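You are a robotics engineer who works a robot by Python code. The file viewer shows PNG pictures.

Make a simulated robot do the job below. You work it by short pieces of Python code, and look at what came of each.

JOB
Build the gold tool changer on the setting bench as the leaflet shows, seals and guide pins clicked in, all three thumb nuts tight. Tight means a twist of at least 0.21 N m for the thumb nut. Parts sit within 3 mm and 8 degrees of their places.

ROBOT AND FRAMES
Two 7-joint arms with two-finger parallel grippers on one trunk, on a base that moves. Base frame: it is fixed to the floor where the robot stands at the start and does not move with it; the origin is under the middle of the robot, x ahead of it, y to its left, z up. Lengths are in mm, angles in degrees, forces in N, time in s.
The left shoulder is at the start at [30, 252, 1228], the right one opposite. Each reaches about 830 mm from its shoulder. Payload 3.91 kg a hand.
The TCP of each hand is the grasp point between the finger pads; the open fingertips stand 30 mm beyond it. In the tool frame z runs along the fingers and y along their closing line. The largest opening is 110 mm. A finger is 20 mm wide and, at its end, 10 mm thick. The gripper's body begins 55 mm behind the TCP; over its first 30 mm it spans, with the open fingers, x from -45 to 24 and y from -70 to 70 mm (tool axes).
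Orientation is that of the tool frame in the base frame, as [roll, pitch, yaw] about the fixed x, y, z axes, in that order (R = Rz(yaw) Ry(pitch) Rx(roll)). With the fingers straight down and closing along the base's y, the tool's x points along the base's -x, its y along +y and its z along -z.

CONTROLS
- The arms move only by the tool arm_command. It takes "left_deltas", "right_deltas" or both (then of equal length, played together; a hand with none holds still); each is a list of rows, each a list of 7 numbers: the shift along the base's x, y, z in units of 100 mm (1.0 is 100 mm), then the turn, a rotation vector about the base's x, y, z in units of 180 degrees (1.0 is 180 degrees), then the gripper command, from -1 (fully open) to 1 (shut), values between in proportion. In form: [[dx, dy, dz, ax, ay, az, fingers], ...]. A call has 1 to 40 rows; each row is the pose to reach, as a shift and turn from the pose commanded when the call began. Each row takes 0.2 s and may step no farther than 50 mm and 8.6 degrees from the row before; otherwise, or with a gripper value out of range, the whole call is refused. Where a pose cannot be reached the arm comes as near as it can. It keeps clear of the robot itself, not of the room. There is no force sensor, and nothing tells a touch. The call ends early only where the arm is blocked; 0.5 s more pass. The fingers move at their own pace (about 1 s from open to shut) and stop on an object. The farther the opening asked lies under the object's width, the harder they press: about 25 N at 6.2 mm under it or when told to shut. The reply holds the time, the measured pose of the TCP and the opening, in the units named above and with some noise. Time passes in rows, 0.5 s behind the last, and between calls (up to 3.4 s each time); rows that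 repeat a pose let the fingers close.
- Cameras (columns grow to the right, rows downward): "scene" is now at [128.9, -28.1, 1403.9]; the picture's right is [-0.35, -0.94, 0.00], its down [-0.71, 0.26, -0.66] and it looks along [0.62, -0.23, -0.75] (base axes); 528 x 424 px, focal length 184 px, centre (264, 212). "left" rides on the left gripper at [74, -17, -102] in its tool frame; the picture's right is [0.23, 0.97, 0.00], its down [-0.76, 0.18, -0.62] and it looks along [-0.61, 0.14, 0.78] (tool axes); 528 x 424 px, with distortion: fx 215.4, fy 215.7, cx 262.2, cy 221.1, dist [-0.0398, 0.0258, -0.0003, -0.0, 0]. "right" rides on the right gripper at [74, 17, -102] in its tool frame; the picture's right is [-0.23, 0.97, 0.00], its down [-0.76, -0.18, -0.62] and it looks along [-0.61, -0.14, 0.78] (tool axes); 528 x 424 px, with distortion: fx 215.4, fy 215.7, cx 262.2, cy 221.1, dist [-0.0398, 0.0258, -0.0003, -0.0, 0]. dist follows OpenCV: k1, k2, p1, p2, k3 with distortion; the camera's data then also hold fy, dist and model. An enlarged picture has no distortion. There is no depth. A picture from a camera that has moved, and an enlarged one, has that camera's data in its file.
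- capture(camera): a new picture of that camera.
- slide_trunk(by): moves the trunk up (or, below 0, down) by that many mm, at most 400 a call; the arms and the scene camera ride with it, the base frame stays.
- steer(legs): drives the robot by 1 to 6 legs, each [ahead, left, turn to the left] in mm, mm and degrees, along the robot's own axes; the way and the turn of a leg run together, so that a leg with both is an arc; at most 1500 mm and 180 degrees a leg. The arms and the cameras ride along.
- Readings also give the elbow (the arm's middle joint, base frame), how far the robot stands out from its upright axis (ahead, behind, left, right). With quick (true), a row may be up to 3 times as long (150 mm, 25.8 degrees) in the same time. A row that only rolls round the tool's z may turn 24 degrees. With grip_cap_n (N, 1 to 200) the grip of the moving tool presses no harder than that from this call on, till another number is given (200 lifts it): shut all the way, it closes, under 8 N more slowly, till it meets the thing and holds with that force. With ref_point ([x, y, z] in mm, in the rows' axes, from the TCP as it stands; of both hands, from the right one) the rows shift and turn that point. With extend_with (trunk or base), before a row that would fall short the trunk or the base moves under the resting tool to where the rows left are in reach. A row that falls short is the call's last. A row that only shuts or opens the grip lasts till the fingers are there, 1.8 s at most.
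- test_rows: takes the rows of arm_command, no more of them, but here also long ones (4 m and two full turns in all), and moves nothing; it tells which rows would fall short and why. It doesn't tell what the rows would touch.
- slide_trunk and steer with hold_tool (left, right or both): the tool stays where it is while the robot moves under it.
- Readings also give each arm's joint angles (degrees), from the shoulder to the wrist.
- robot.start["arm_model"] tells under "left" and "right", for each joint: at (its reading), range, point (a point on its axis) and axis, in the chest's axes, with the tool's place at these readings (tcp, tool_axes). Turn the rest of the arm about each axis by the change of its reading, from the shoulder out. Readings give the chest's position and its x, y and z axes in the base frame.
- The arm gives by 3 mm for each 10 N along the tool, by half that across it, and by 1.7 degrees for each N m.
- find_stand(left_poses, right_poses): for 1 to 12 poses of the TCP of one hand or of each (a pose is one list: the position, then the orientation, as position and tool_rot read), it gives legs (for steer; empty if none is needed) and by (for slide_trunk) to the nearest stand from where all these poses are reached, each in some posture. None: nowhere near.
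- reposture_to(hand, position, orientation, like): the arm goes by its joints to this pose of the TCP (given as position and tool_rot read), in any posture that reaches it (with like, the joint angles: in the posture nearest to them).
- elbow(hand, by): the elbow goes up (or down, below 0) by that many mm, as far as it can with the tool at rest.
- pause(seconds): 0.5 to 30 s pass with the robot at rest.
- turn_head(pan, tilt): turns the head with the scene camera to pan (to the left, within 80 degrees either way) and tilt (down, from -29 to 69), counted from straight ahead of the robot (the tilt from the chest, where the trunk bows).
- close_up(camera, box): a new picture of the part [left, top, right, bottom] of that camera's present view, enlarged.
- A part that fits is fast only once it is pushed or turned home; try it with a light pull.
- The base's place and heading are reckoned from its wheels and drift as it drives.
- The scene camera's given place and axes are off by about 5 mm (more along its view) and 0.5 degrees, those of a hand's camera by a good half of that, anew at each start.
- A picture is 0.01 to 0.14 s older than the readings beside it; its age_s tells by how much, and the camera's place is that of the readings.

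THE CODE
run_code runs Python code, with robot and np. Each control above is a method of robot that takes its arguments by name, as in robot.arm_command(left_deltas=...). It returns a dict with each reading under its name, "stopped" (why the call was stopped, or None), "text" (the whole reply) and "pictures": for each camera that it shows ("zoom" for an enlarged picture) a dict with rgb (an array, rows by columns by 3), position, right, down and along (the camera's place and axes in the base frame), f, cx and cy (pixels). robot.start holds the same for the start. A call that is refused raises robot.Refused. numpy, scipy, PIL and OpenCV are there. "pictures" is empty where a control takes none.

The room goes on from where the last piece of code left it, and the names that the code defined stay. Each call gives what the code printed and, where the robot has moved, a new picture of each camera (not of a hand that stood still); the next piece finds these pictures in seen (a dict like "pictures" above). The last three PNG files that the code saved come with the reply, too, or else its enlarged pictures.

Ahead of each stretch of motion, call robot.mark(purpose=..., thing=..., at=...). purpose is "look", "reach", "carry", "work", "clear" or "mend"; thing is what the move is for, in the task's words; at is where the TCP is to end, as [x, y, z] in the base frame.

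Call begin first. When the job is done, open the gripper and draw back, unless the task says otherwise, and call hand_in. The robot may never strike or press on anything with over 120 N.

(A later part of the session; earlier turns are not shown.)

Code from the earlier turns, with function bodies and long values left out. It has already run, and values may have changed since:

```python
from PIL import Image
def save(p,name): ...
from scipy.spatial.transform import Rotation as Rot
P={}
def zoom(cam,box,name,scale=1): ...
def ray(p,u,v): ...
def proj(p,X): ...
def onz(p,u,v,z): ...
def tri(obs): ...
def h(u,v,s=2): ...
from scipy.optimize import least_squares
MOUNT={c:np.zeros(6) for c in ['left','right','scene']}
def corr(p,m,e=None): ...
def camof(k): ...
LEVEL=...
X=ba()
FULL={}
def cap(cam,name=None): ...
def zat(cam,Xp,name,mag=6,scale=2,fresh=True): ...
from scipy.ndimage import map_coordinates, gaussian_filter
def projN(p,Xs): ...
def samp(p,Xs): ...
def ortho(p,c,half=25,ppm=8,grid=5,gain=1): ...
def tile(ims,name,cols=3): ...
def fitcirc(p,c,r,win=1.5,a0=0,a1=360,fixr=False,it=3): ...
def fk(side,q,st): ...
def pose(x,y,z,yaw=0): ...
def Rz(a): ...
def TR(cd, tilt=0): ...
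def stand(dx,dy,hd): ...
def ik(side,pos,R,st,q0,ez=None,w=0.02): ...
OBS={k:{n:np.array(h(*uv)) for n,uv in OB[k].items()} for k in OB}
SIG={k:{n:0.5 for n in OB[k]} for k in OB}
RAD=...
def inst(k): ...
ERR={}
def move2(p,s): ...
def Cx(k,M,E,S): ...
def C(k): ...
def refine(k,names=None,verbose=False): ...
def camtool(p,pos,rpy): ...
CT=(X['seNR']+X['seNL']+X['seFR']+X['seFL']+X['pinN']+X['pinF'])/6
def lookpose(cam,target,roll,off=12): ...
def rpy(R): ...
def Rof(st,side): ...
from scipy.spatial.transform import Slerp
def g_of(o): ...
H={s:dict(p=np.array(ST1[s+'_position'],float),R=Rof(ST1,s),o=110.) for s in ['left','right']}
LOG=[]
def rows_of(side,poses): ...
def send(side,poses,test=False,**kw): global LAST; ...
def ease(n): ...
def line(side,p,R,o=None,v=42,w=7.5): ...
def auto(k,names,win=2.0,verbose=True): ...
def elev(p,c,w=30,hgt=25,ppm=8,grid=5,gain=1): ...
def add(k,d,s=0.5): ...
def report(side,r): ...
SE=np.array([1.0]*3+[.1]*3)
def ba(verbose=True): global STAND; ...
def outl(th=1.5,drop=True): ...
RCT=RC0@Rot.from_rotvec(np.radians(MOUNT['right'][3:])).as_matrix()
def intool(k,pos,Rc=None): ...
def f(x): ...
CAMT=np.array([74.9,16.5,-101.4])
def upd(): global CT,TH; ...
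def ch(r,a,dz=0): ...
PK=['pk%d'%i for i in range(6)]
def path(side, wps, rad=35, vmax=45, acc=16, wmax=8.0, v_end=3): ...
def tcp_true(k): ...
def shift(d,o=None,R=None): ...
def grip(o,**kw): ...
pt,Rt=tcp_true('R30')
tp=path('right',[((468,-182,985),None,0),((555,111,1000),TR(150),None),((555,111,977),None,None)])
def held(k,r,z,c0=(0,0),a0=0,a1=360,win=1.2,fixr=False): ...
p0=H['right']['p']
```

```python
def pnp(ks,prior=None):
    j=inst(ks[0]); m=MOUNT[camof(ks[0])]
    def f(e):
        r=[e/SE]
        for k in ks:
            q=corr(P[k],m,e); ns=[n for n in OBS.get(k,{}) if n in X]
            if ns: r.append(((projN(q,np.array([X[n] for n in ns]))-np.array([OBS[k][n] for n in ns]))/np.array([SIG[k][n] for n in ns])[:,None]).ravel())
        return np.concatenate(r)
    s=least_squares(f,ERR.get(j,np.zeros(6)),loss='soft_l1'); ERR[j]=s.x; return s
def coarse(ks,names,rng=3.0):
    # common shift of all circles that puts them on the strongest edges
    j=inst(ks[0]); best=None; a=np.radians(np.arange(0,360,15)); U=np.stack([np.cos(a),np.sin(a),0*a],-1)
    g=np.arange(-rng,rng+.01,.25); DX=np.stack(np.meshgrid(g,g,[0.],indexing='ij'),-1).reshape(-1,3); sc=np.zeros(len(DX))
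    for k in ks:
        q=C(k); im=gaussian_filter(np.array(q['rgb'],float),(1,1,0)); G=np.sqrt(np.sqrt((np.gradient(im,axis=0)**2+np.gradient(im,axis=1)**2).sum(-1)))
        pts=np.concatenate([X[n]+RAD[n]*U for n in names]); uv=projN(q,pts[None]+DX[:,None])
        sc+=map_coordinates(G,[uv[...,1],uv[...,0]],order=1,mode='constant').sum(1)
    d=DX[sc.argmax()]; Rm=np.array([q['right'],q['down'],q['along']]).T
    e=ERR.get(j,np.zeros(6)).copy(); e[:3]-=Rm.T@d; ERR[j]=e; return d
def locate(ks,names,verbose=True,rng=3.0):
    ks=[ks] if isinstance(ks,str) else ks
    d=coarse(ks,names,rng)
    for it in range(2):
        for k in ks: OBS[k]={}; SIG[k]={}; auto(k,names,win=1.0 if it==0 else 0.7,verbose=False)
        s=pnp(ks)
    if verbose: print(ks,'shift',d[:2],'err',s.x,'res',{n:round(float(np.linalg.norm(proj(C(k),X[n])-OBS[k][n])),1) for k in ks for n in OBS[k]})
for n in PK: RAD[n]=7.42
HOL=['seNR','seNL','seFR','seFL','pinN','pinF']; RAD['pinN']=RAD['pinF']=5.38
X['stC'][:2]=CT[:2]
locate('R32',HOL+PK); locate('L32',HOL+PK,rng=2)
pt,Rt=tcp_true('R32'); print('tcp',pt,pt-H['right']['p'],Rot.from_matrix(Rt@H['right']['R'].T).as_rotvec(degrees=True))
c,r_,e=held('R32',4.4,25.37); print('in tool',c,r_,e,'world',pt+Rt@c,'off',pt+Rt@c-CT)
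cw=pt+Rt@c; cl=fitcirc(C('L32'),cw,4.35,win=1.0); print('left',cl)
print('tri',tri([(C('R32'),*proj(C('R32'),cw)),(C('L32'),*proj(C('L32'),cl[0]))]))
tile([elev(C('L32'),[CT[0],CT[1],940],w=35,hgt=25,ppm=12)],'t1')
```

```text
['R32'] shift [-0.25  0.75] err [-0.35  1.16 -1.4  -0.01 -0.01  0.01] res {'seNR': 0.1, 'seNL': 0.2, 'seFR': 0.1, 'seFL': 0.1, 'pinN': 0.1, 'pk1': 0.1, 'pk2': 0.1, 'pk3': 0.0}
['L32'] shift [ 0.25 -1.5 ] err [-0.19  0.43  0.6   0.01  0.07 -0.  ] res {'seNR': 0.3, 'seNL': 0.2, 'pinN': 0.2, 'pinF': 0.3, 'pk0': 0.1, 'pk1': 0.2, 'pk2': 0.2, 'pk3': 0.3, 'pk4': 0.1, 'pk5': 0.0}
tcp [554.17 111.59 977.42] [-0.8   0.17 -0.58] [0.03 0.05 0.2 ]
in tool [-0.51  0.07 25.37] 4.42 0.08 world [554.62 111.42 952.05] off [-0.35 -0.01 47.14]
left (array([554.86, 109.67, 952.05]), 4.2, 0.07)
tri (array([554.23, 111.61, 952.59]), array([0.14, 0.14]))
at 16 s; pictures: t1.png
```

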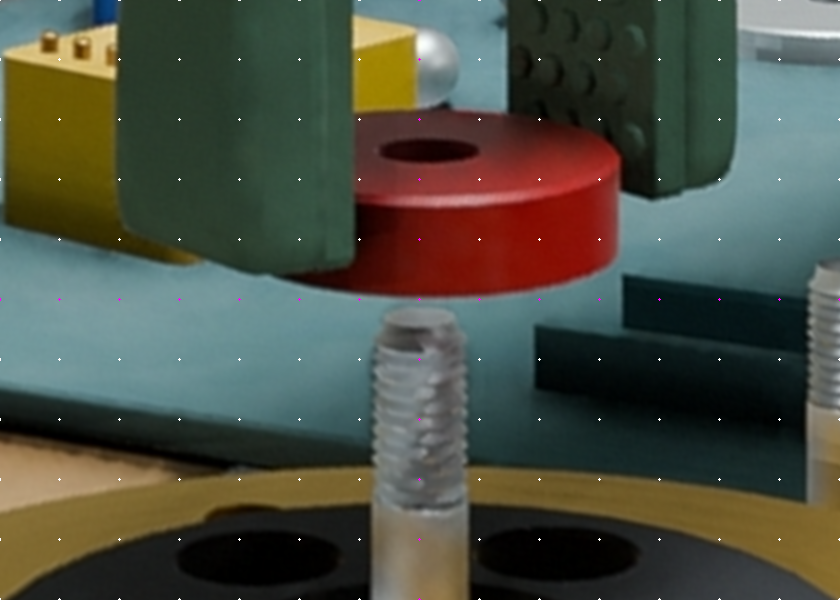

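```python
H['right']['p']=pt.copy()
d=np.array([0.7,-0.2,0])
send('right',path('right',[shift(d+[0,0,-3]),shift(d+[0,0,-35.2])],rad=2,vmax=9,acc=6))
zat('right',CT,'R33',mag=2); zat('left',CT+[0,0,15],'L33',mag=5)
locate('L33',HOL+PK,rng=2)
tile([elev(C('L33'),[CT[0],CT[1],920],w=45,hgt=25,ppm=11)],'t1')
```

```text
t 17.8 right cmd [554.87 111.39 942.22] read-cmd [ 0.63  1.01 -2.32] [-0.   0.   0.1] open 30.1 q [  82.   26.  -75.   92. -110.   95.  -68.] elbow [ 484. -188. 1116.] chest [69.1, 55.2, 1234.2] 
    ["right joints allow a turn about the tool's z of: [250.0, -100.0]"]
['L33'] shift [ 0.   -1.25] err [-0.25  0.39  0.6  -0.    0.08 -0.02] res {'seNR': 0.2, 'seNL': 0.2, 'seFL': 0.2, 'pinN': 0.2, 'pinF': 0.1, 'pk1': 0.1, 'pk2': 0.3, 'pk3': 0.3}
at 18 s; pictures: scene, right, R33.png, L33.png, t1.png
```

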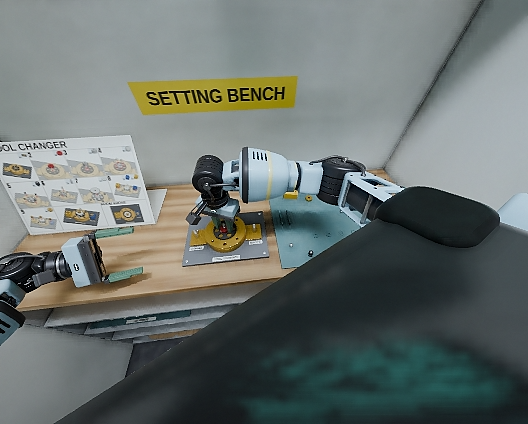

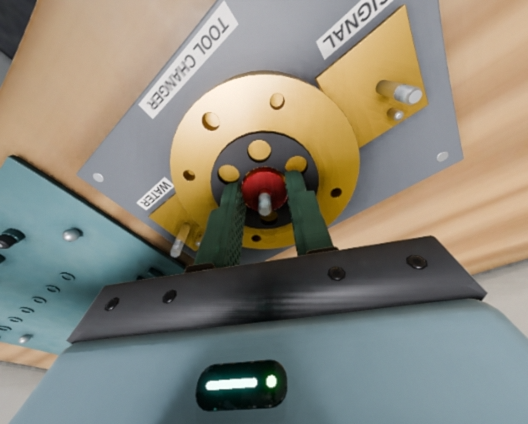

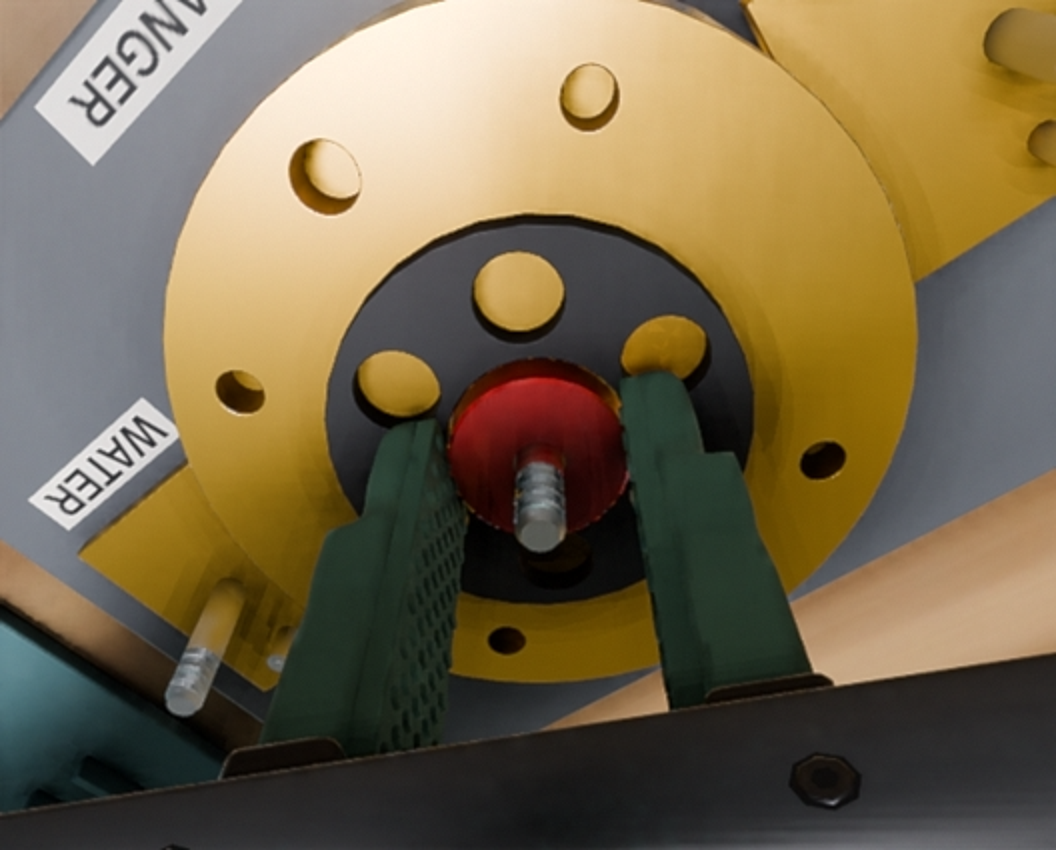

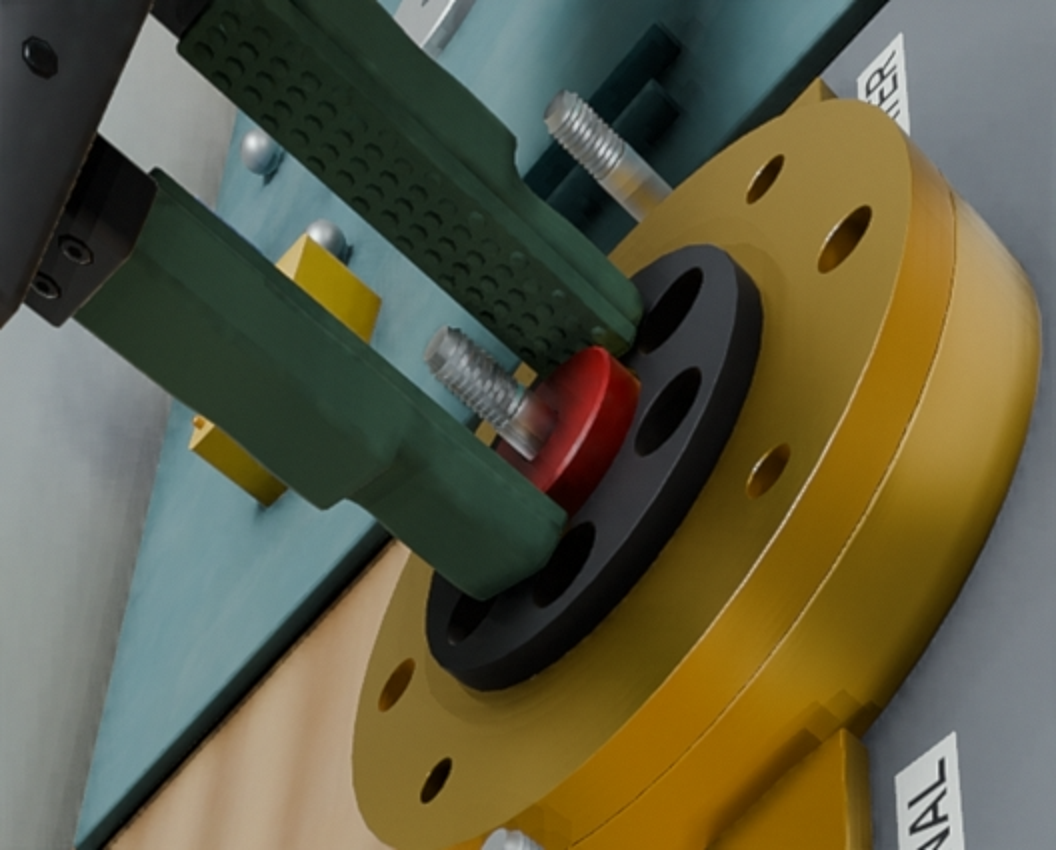

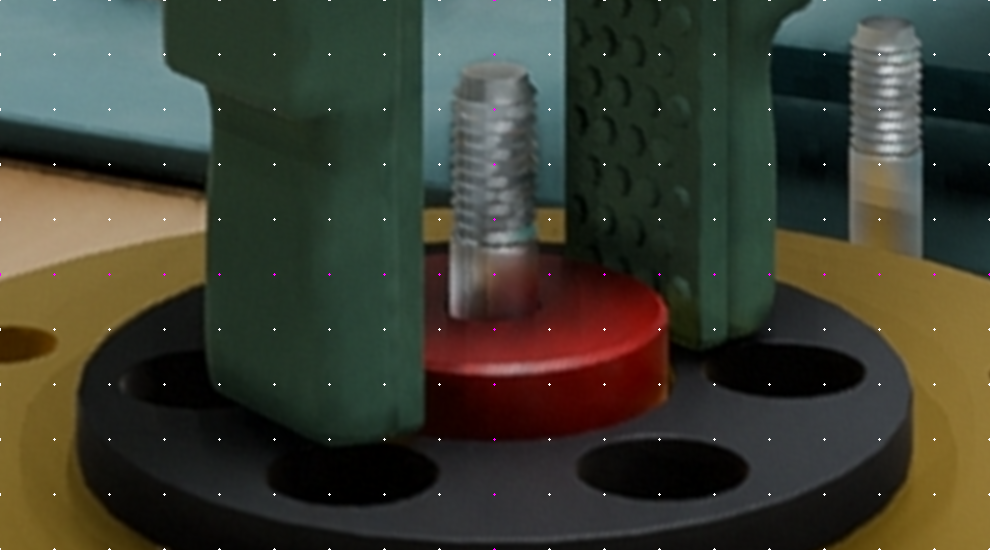

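```python
robot.mark(purpose='clear',thing='red disc',at=[CT[0],CT[1],995.])
grip(38)
zat('right',CT,'R34',mag=2); locate('R34',HOL+PK)
pt,Rt=tcp_true('R34'); print('tcp',pt,pt-H['right']['p'])
zat('left',X['cam'],'L34',mag=6); zat('scene',X['cam'],'S34',mag=6)
tile([elev(C('L20'),X['cam'],w=25,hgt=25,ppm=10),elev(C('S34'),X['cam'],w=25,hgt=30,ppm=10)],'t1')
tile([Image.open('R34.png')],'t2'); tile([ortho(C('R34'),CT+[0,0,0],half=25,ppm=12)],'t3')
print(X['cam'],X['b6'])
```

```text
t 18.3 right cmd [554.87 111.39 942.22] read-cmd [ 0.63  1.01 -2.42] [-0.   0.   0.1] open 38.3 q [  82.   26.  -75.   92. -110.   95.  -68.] elbow [ 484. -188. 1116.] chest [69.1, 55.2, 1234.2] 
    ["right joints allow a turn about the tool's z of: [250.0, -100.0]"]
['R34'] shift [1.5  1.25] err [-1.96  0.27 -1.49 -0.04  0.03 -0.03] res {'seNR': 0.1, 'seNL': 0.2, 'seFR': 0.1, 'seFL': 0.2, 'pinN': 0.1, 'pinF': 1.0, 'pk0': 0.5, 'pk1': 0.4, 'pk2': 0.1, 'pk3': 0.0, 'pk5': 0.1}
tcp [555.18 111.17 941.89] [ 0.32 -0.22 -0.33]
[ 726.61 -427.64  885.94] [ 744.55 -382.27  875.88]
at 18 s; pictures: scene, right, t1.png, t2.png, t3.png
```

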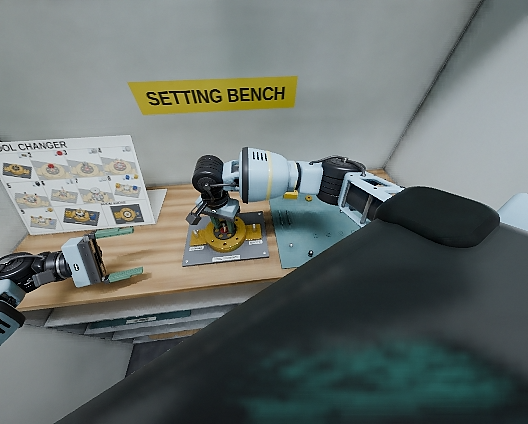

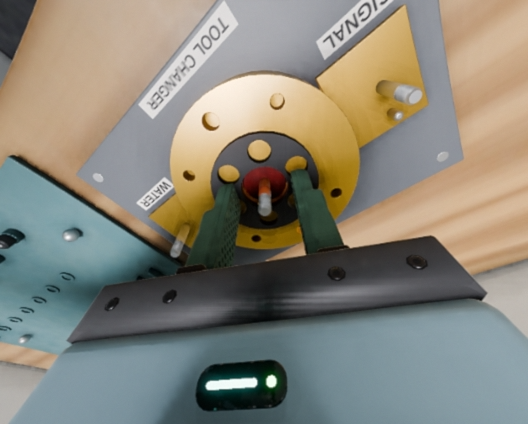

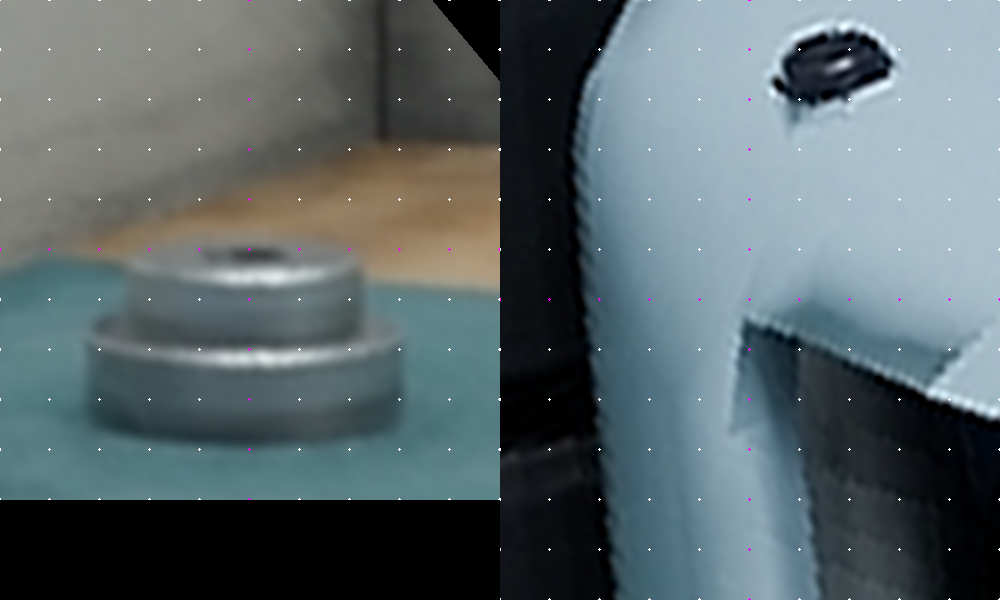

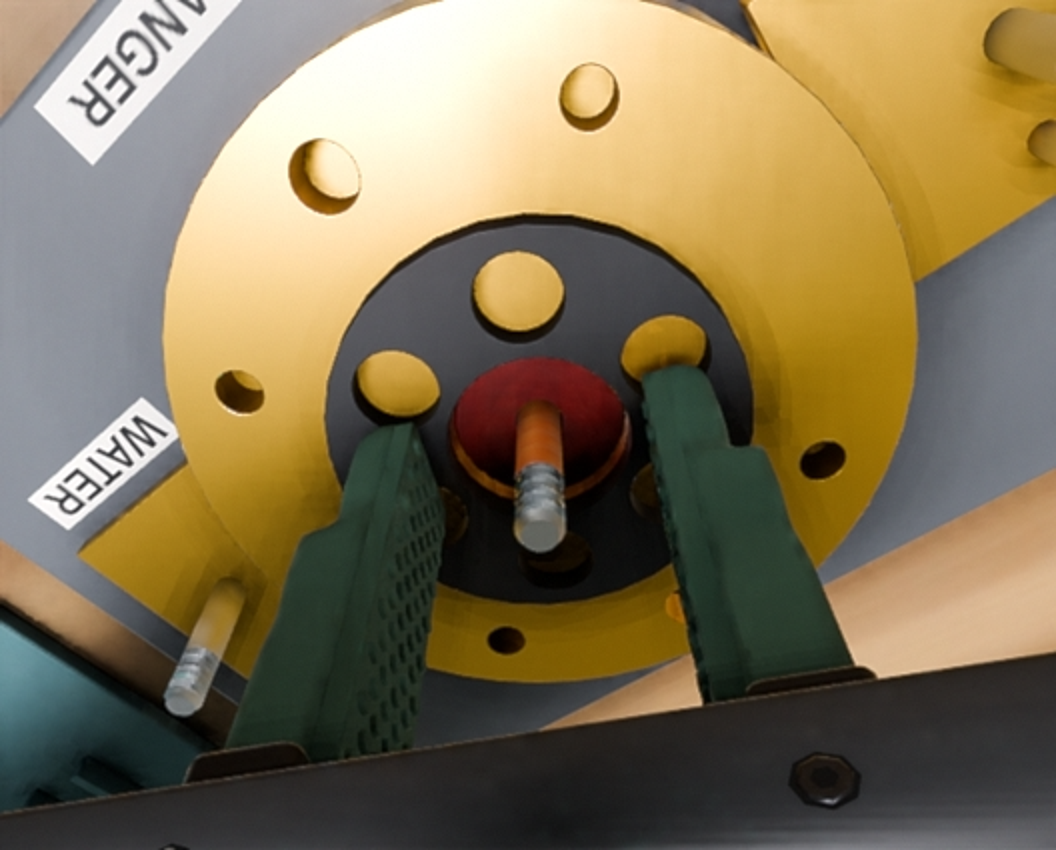

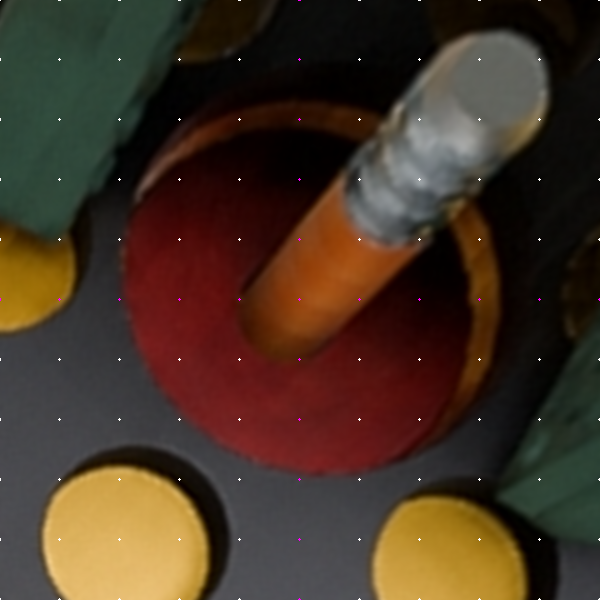

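```python
for uv in [(435,237),(104,287)]: print('rail',onz(intool('R34',CAMT) if False else {**FULL['right'],'position':CAMT,'right':RCT[:,0],'down':RCT[:,1],'along':RCT[:,2]},*uv,-55))
zoom('left',[30,15,135,100],'L35',2); zoom('scene',[255,60,343,131],'S35',2)
```

```text
rail [ 21.45  56.48 -55.  ]
rail [ 21.32 -57.   -55.  ]
at 18 s; pictures: L35.png, S35.png
```

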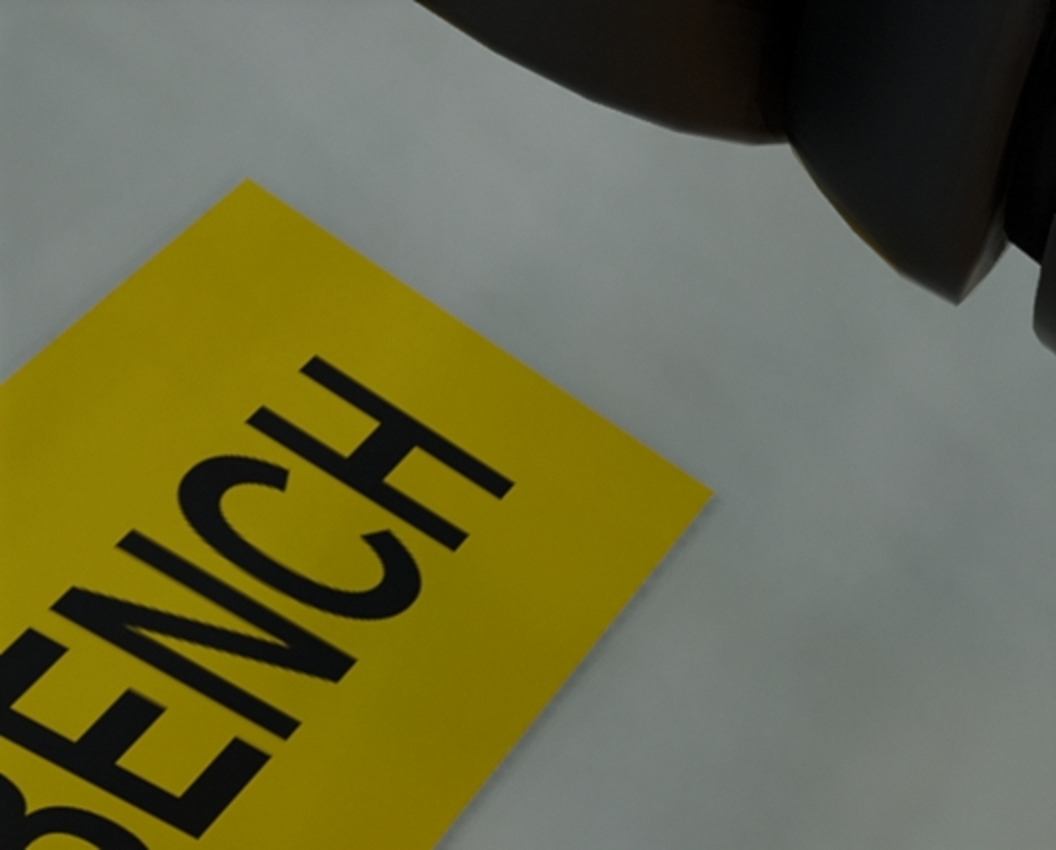

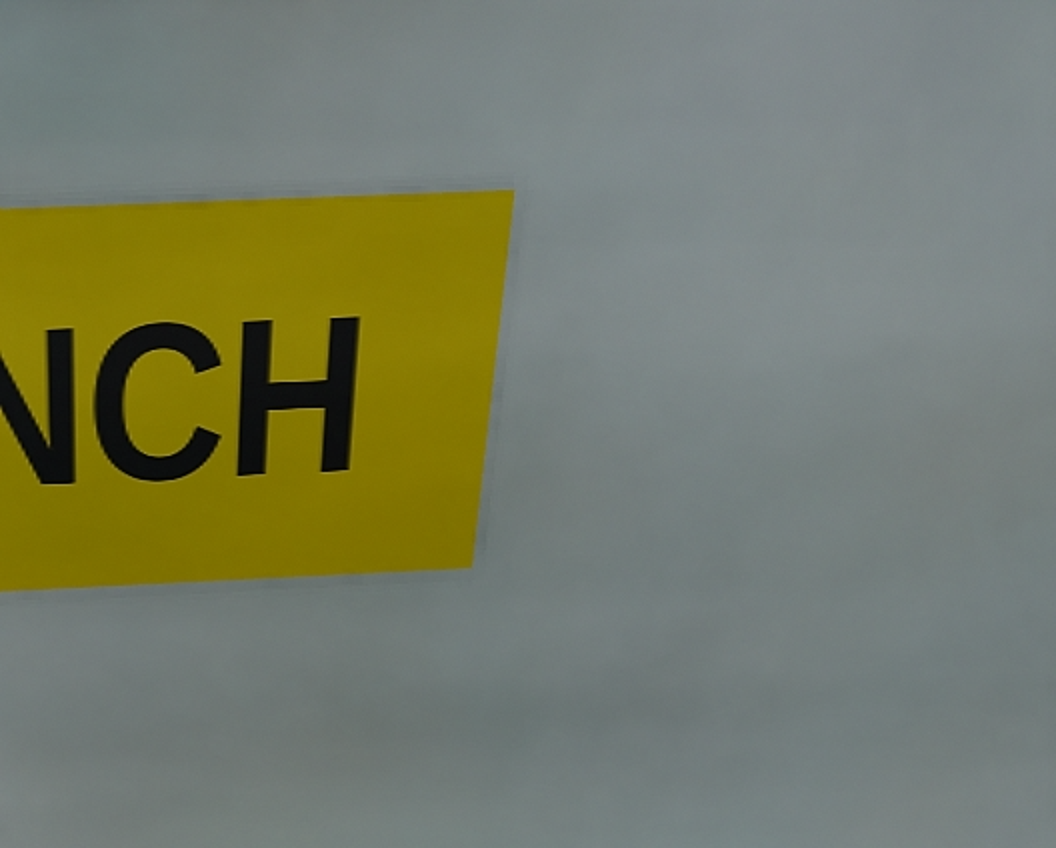

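```python
w1=tri([(C('L35'),*h(248,178)),(C('S35'),*h(514,190))]); w2=tri([(C('L35'),*h(714,493)),(C('S35'),*h(472,568))]); print(w1,w2)
WN=np.array([np.cos(np.radians(TH)),np.sin(np.radians(TH)),0]); WD=min(w1[0]@WN,w2[0]@WN)
BODY=np.array([[x,y,z] for x in (-45,24) for y in (-62,62) for z in (-55,-85)]+[[x,y,-130] for x in (-48,40) for y in (-55,55)]+[[x,y,z] for x in (60,108) for y in (-8,48) for z in (-88,-135)])
def wallgap(poses): return round(float(min((WD-(BODY@R.T+p)@WN).min() for p,R,o in poses)),1)
for n in ['cam','b6','bB','b5','yB']: print(n,round(WD-X[n]@WN,1))
H['right']['p']=pt.copy(); p0=H['right']['p']
tp=path('right',[((p0[0],p0[1],990),None,38),((X['cam'][0],X['cam'][1],975),TR(160),38),((X['cam'][0],X['cam'][1],930),None,38)],rad=[18,35])
print(len(tp),wallgap(tp),send('right',tp,test=True)); print(np.round([p for p,R,o in tp]).tolist())
```

```text
(array([ 834.33, -185.25, 1244.7 ]), array([0.43, 0.43])) (array([ 834.69, -185.5 , 1155.17]), array([0.14, 0.14]))
cam 84.5
b6 70.9
bB 65.3
b5 121.7
yB 136.5
19 24.2 every row is in reach
[[555.0, 111.0, 954.0], [555.0, 111.0, 978.0], [559.0, 100.0, 989.0], [567.0, 73.0, 989.0], [580.0, 33.0, 988.0], [593.0, -8.0, 987.0], [607.0, -50.0, 986.0], [620.0, -92.0, 984.0], [633.0, -134.0, 983.0], [647.0, -176.0, 982.0], [660.0, -218.0, 981.0], [673.0, -260.0, 980.0], [687.0, -302.0, 978.0], [700.0, -344.0, 977.0], [713.0, -384.0, 976.0], [722.0, -414.0, 973.0], [726.0, -427.0, 959.0], [727.0, -428.0, 939.0], [727.0, -428.0, 930.0]]
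at 18 s; pictures: scene
```

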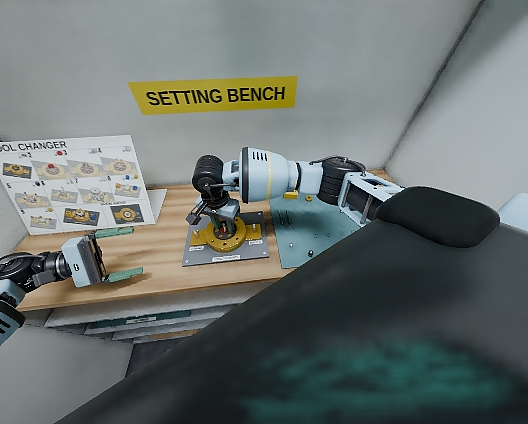

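```python
robot.mark(purpose='reach',thing='grey cam',at=[X['cam'][0],X['cam'][1],909.5])
send('right',tp)
zat('right',X['cam'],'R40',mag=2)
q=C('R40'); c,r_,e=fitcirc(q,X['cam'],4.3,win=2.5,fixr=True); print(fitcirc(q,c,4.3,win=.8),tcp_true('R40')[0])
```

```text
t 22.5 right cmd [ 726.61 -427.64  930.  ] read-cmd [ 0.59 -0.86 -2.3 ] [ 0.19 -0.07 -0.  ] open 38.3 q [  79.   62.  -65.   42.  -99.   83. -163.] elbow [ 424. -384. 1164.] chest [69.0, 55.1, 1234.2] 
    ["right joints allow a turn about the tool's z of: [330.0, -10.0]"]
(array([ 726.92, -428.11,  885.94]), 4.25, 0.03) [ 727.48 -428.07  929.02]
at 22 s; pictures: scene, right, R40.png
```

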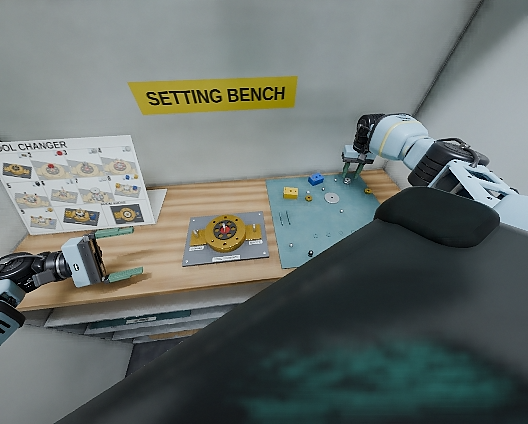

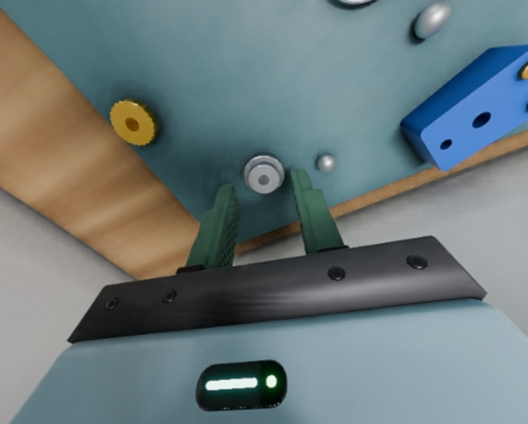

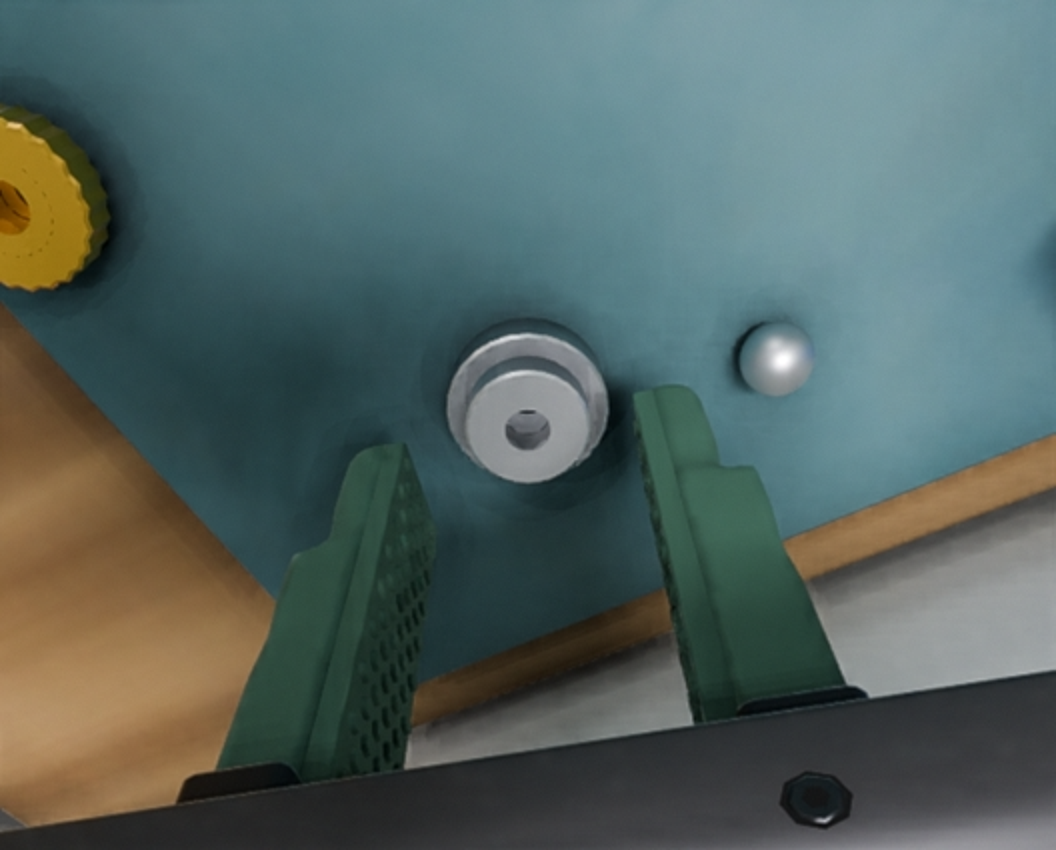

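```python
import time
def fitball(q,c,r=6.75,win=1.5,fixr=False):
    d=np.array(c,float)-q['position']; d/=np.linalg.norm(d); e1=np.cross(d,[0,0,1.]) if abs(d[2])<.99 else np.array([1.,0,0]); e1-=d*(e1@d); e1/=np.linalg.norm(e1); e2=np.cross(d,e1)
    B=np.array([e1,e2,d]); q2=dict(q); q2['position']=B@(q['position']-c)
    for a in ['right','down','along']: q2[a]=B@q[a]
    c2,r2,e=fitcirc(q2,[0,0,0],r,win=win,fixr=fixr)
    return np.array(c)+B.T@c2,r2,e
BALLS=['b%d'%i for i in range(1,7)]; RB=6.7
def auto(k,names,win=2.0,verbose=True):
    q=C(k); OBS.setdefault(k,{}); SIG.setdefault(k,{}); hh,ww=np.array(q['rgb']).shape[:2]
    for n in names:
        if (X[n]-q['position'])@q['along']<20: continue
        u,v=proj(q,X[n])
        if not(15<u<ww-15 and 15<v<hh-15): continue
        F,r0=(fitball,RB) if n in BALLS else (fitcirc,RAD[n])
        c,r,e=F(q,X[n],r0,win=win,fixr=True); c,r,e=F(q,c,r0,win=0.8)
        ok=e<0.13 and abs(r-r0)<0.35
        if verbose: print(k,n,np.round(c-X[n],2),r,e,ok)
        if ok: OBS[k][n]=proj(q,c); SIG[k][n]=0.6 if n in BALLS else 0.3
zoom('right',[380,0,528,190],'R41',2); zoom('right',[90,70,222,176],'R42',2)
auto('R40',['cam','b6']); auto('R41',['bB','bS','b5']); auto('R42',['nut2'])
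for k in ['R33','L33','L32']: OBS.pop(k,None)
for n in ['pinF','pk0','pk1','pk5']: OBS['R34'].pop(n,None)
t0=time.time(); ba(); upd(); outl(); print(time.time()-t0)
pt,Rt=tcp_true('R40'); print('tcp',pt,pt-H['right']['p'],Rot.from_matrix(Rt@H['right']['R'].T).as_rotvec(degrees=True))
print({n:np.round(X[n],1).tolist() for n in ['cam','b6','nut2','bB','red','pinN','pinF','r2']},CT)
print(fitcirc(C('R40'),X['cam'],12,win=.8),fitcirc(C('R40'),X['cam']-[0,0,7],16,win=.8,a0=60,a1=260))
```

```text
R40 cam [ 0.32 -0.47  0.  ] 4.25 0.03 True
R40 b6 [ 0.13 -0.75  0.05] 6.74 0.12 True
R41 bB [ 0.22 -3.59  0.  ] 4.3 0.03 True
R41 bS [ 0.07 -3.29  0.  ] 3.31 0.03 True
R41 b5 [ 0.38 -0.78 -0.32] 6.9 0.04 True
R42 nut2 [ 0.55 -0.25  0.  ] 4.35 0.01 True
rms 0.5313379238456227 mount {'left': array([-0.74,  2.84,  0.18, -0.09,  0.05, -0.34]), 'right': array([-0.59, -0.61, -0.68,  0.04, -0.23, -0.07]), 'scene': array([-4.66, -2.53, -1.64,  0.24, -0.16, -0.06])} stand [ 0.48  2.2  -0.16]
22.798552989959717
tcp [ 727.49 -428.63  929.66] [ 0.89 -0.99 -0.34] [ 0.22  0.01 -0.01]
{'cam': [727.5, -429.0, 885.3], 'b6': [745.4, -383.5, 875.3], 'nut2': [647.3, -480.1, 882.4], 'bB': [760.8, -296.6, 894.4], 'red': [469.2, -182.7, 876.6], 'pinN': [501.9, 116.4, 904.4], 'pinF': [609.3, 106.2, 904.4], 'r2': [488.2, -233.0, 870.4]} [555.62 111.3  904.4 ]
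(array([ 727.19, -428.82,  885.26]), 11.79, 0.06) (array([ 727.21, -428.8 ,  878.26]), 15.87, 0.02)
at 22 s; pictures: R41.png, R42.png
```

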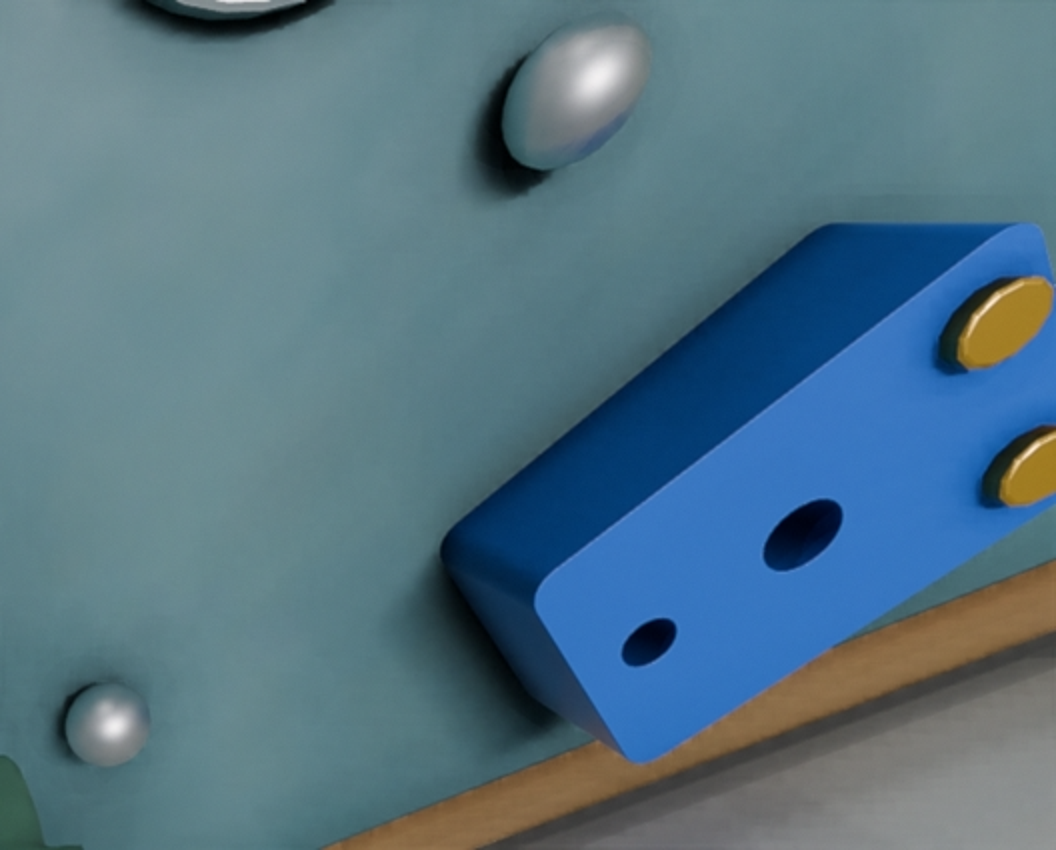

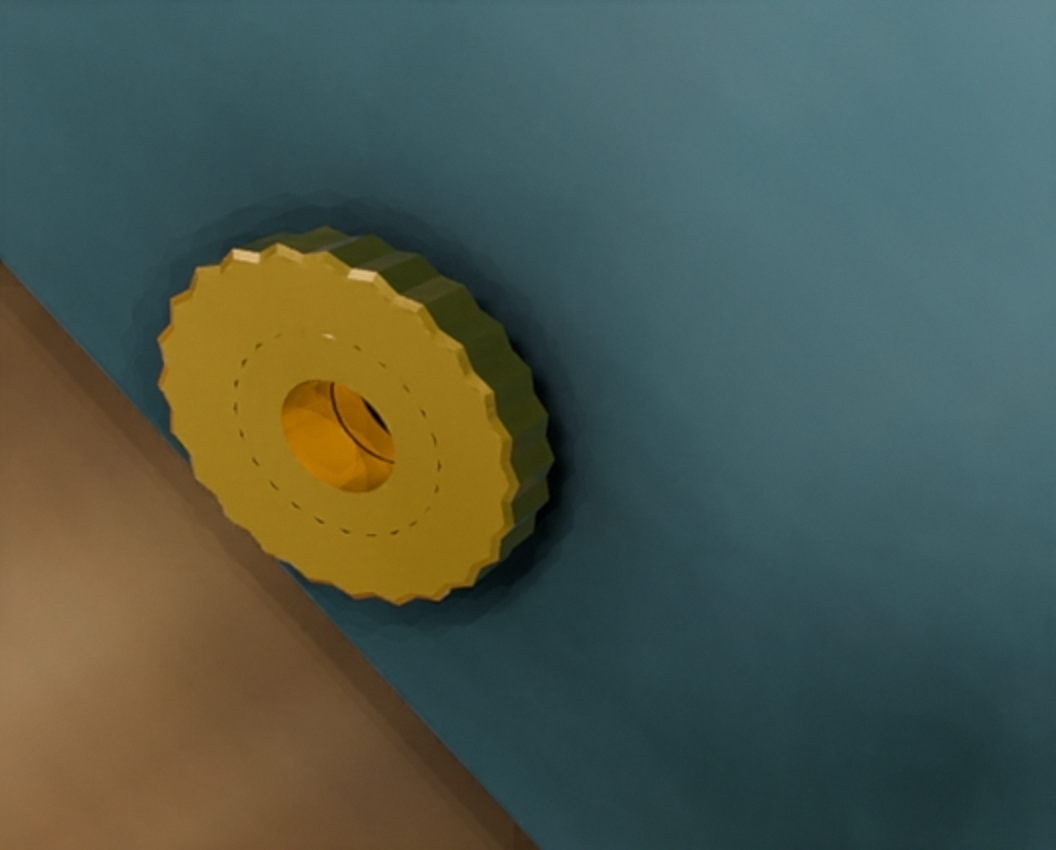

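```python
H['right']['p']=pt.copy()
send('right',path('right',[((727.3,-428.85,909.9),None,None)],vmax=14,acc=8))
r=grip(0)
zat('right',X['cam'],'R43',mag=4)
c_cam=held('R43',4.27,909.9-X['cam'][2]); print(c_cam,held('R43',11.8,909.9-X['cam'][2],a0=-60,a1=60))
if 20<r['right_opening']<25:
    robot.mark(purpose='carry',thing='grey cam',at=[CT[0],CT[1],942.])
    p0=H['right']['p']; zh=X['stC'][2]+6+(909.9-868.6)
    send('right',path('right',[((p0[0],p0[1],975),None,None),((CT[0],CT[1],zh+22),TR(140),None),((CT[0],CT[1],zh),None,None)]))
    zat('right',CT,'R44',mag=2); zat('left',CT+[0,0,25],'L44',mag=5)
    locate('R44',HOL+PK); locate('L44',HOL+PK,rng=2)
    pt,Rt=tcp_true('R44'); print('tcp',pt,pt-H['right']['p'],Rot.from_matrix(Rt@H['right']['R'].T).as_rotvec(degrees=True))
    c,r_,e=held('R44',4.27,c_cam[0][2]); cw=pt+Rt@c; print('in tool',c,r_,e,'off',cw-CT)
    cl=fitcirc(C('L44'),cw,4.25,win=1.0); print('left',cl)
    T3=tri([(C('R44'),*proj(C('R44'),cw)),(C('L44'),*proj(C('L44'),cl[0]))]); print('tri',T3,T3[0]-CT)
    tile([elev(C('L44'),[CT[0],CT[1],945],w=35,hgt=25,ppm=12)],'t1')
```

```text
t 23.4 right cmd [ 727.3  -428.85  909.9 ] read-cmd [-0.2   1.35 -0.7 ] [ 0.15 -0.16  0.2 ] open 38.3 q [  78.   60.  -65.   39.  -99.   80. -164.] elbow [ 429. -380. 1150.] chest [69.1, 55.2, 1234.2] 
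    ["right joints allow a turn about the tool's z of: [330.0, 0.0]"]
t 24.2 right cmd [ 727.3  -428.85  909.9 ] read-cmd [-1.2   1.35 -0.1 ] [ 0.15 -0.16  0.1 ] open 23.0 q [  77.   61.  -65.   40.  -99.   80. -164.] elbow [ 426. -378. 1155.] chest [69.1, 55.2, 1234.2] 
    ["right joints allow a turn about the tool's z of: [330.0, 0.0]"]
(array([-1.39, -0.02, 24.64]), 4.36, 0.01) (array([-0.83,  0.12, 24.64]), 11.71, 0.03)
t 28.4 right cmd [555.62 111.3  985.1 ] read-cmd [-0.22  0.9  -0.6 ] [ 0.08 -0.06 -0.1 ] open 23.0 q [  86.   26.  -73.   94. -107.   99.  -56.] elbow [ 493. -189. 1130.] chest [69.3, 55.2, 1234.0] 
    ["right joints allow a turn about the tool's z of: [230.0, -110.0]"]
['R44'] shift [0.25 0.5 ] err [-0.57  0.51 -0.55 -0.    0.04 -0.04] res {'seNR': 0.1, 'seNL': 0.2, 'seFR': 0.2, 'seFL': 0.3, 'pinN': 0.2, 'pk0': 0.3, 'pk1': 0.1, 'pk2': 0.1, 'pk3': 0.0}
['L44'] shift [ 0.25 -1.75] err [-0.1   0.48  0.61 -0.    0.05  0.02] res {'seNR': 0.0, 'seNL': 0.3, 'pinN': 0.1, 'pinF': 0.3, 'pk0': 0.2, 'pk1': 0.1, 'pk4': 0.3, 'pk5': 0.1}
tcp [555.45 111.91 985.31] [-0.17  0.61  0.21] [ 0.14  0.18 -0.17]
in tool [-0.88 -0.2  24.64] 3.95 0.15 off [ 0.3  -0.05 56.27]
left (array([555.42, 112.53, 960.67]), 4.11, 0.07)
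tri (array([556.02, 111.08, 960.33]), array([0.01, 0.01])) [ 0.41 -0.22 55.93]
at 28 s; pictures: scene, right, R44.png, L44.png, t1.png
```

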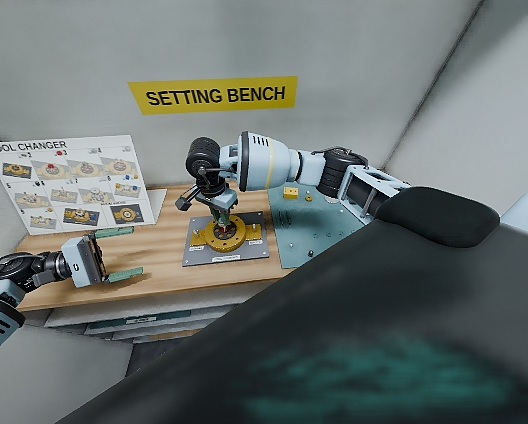

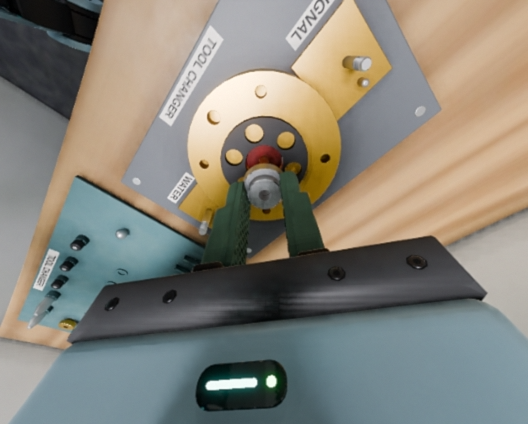

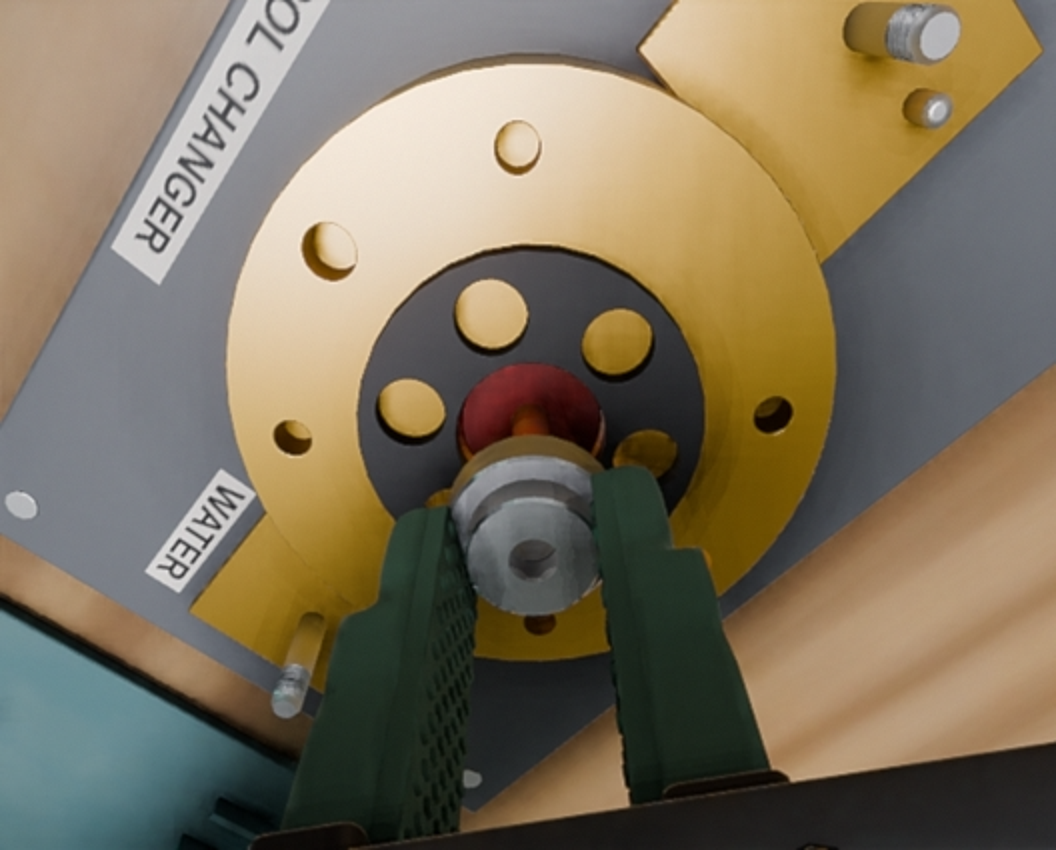

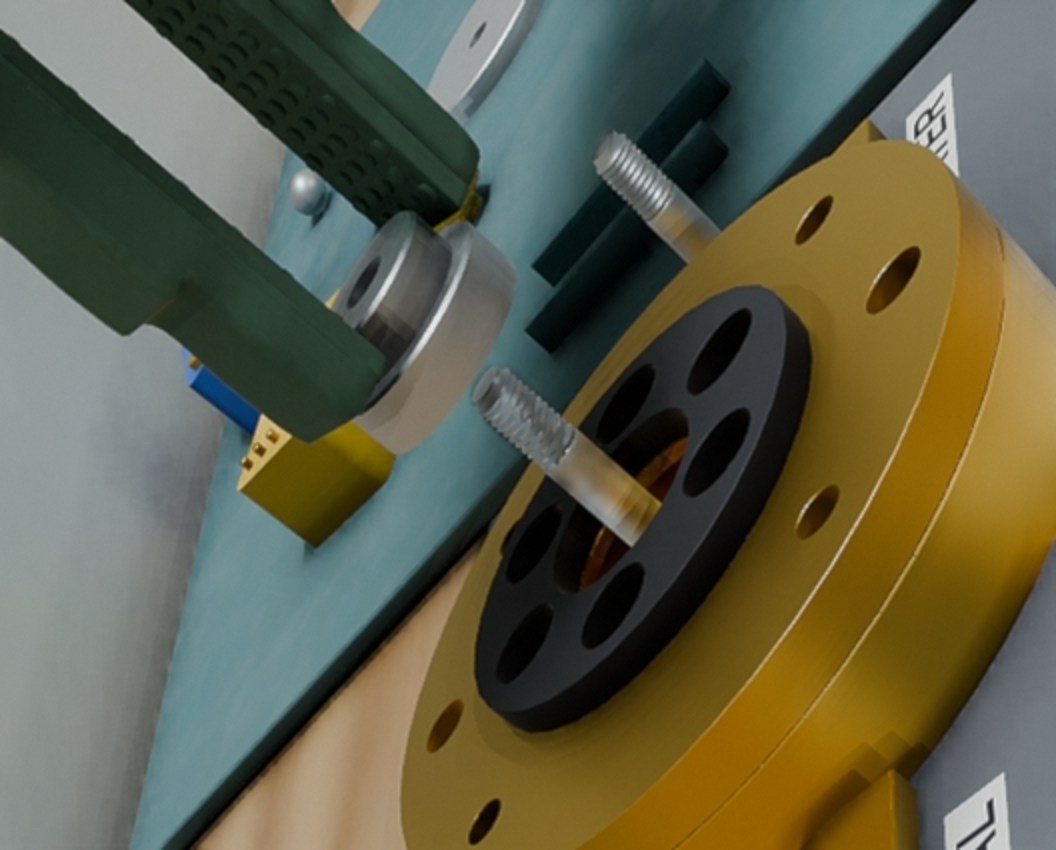

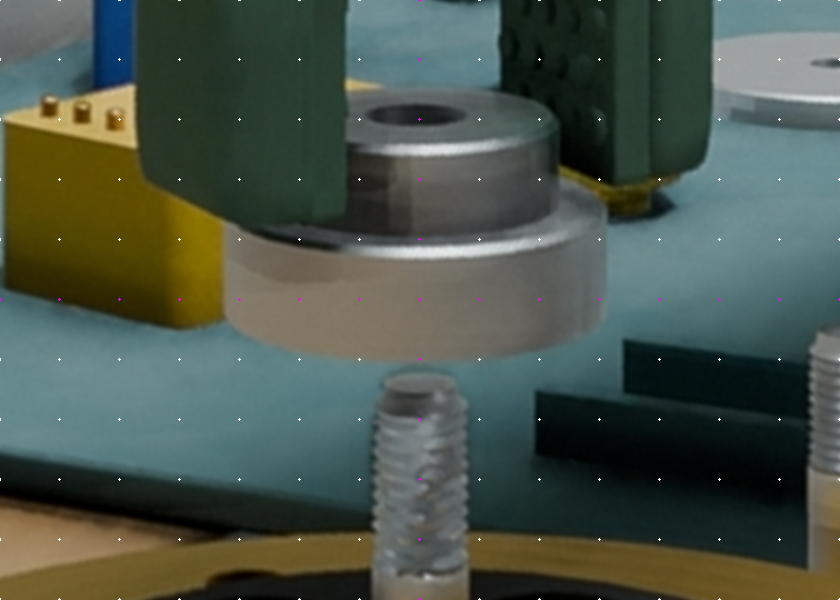

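```python
H['right']['p']=pt.copy()
d=np.array([-0.5,0.2,0])
r=send('right',path('right',[shift(d+[0,0,-3]),shift(d+[0,0,-43.4])],rad=2,vmax=10,acc=6))
if LOG[-1][3][2]<1.0:
    robot.mark(purpose='clear',thing='grey cam',at=[CT[0],CT[1],990.])
    grip(30)
zat('right',CT,'R45',mag=2); zat('left',CT+[0,0,15],'L45',mag=5)
locate('R45',HOL+['pk2','pk3']); locate('L45',HOL+PK,rng=2)
pt,Rt=tcp_true('R45'); print('tcp',pt,pt-H['right']['p'])
tile([elev(C('L45'),[CT[0],CT[1],920],w=45,hgt=25,ppm=11)],'t1')
print({n:np.round(X[n],1).tolist() for n in BALLS+PK})
```

```text
t 29.9 right cmd [554.95 112.11 941.91] read-cmd [-0.75  1.19  1.29] [ 0.08 -0.06 -0.1 ] open 23.0 q [  82.   26.  -75.   92. -110.   95.  -58.] elbow [ 486. -186. 1116.] chest [68.1, 55.5, 1233.7] 
    ["right joints allow a turn about the tool's z of: [240.0, -110.0]"]
['R45'] shift [-0.25  1.  ] err [-0.39  0.73  0.58 -0.    0.01  0.02] res {'seNR': 0.2, 'seNL': 0.1, 'seFR': 0.1, 'seFL': 0.1, 'pinN': 0.1, 'pk2': 0.1, 'pk3': 0.1}
['L45'] shift [ 0.   -1.75] err [-0.44  0.63  0.54  0.01  0.11 -0.01] res {'seNR': 0.2, 'seNL': 0.2, 'seFL': 0.2, 'pinF': 0.1, 'pk0': 0.2, 'pk1': 0.0, 'pk2': 0.4}
tcp [554.95 112.08 943.67] [ 0.   -0.03  1.76]
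{'b1': [471.1, -92.7, 875.3], 'b2': [572.1, -323.1, 875.3], 'b3': [504.4, -422.0, 875.3], 'b4': [696.0, -235.8, 875.3], 'b5': [701.5, -306.1, 875.3], 'b6': [745.4, -383.5, 875.3], 'pk0': [579.6, 122.3, 910.5], 'pk1': [558.1, 137.6, 910.5], 'pk2': [534.0, 126.6, 910.5], 'pk3': [531.5, 100.3, 910.5], 'pk4': [553.1, 84.9, 910.5], 'pk5': [577.2, 95.9, 910.5]}
at 30 s; pictures: scene, right, R45.png, L45.png, t1.png
```

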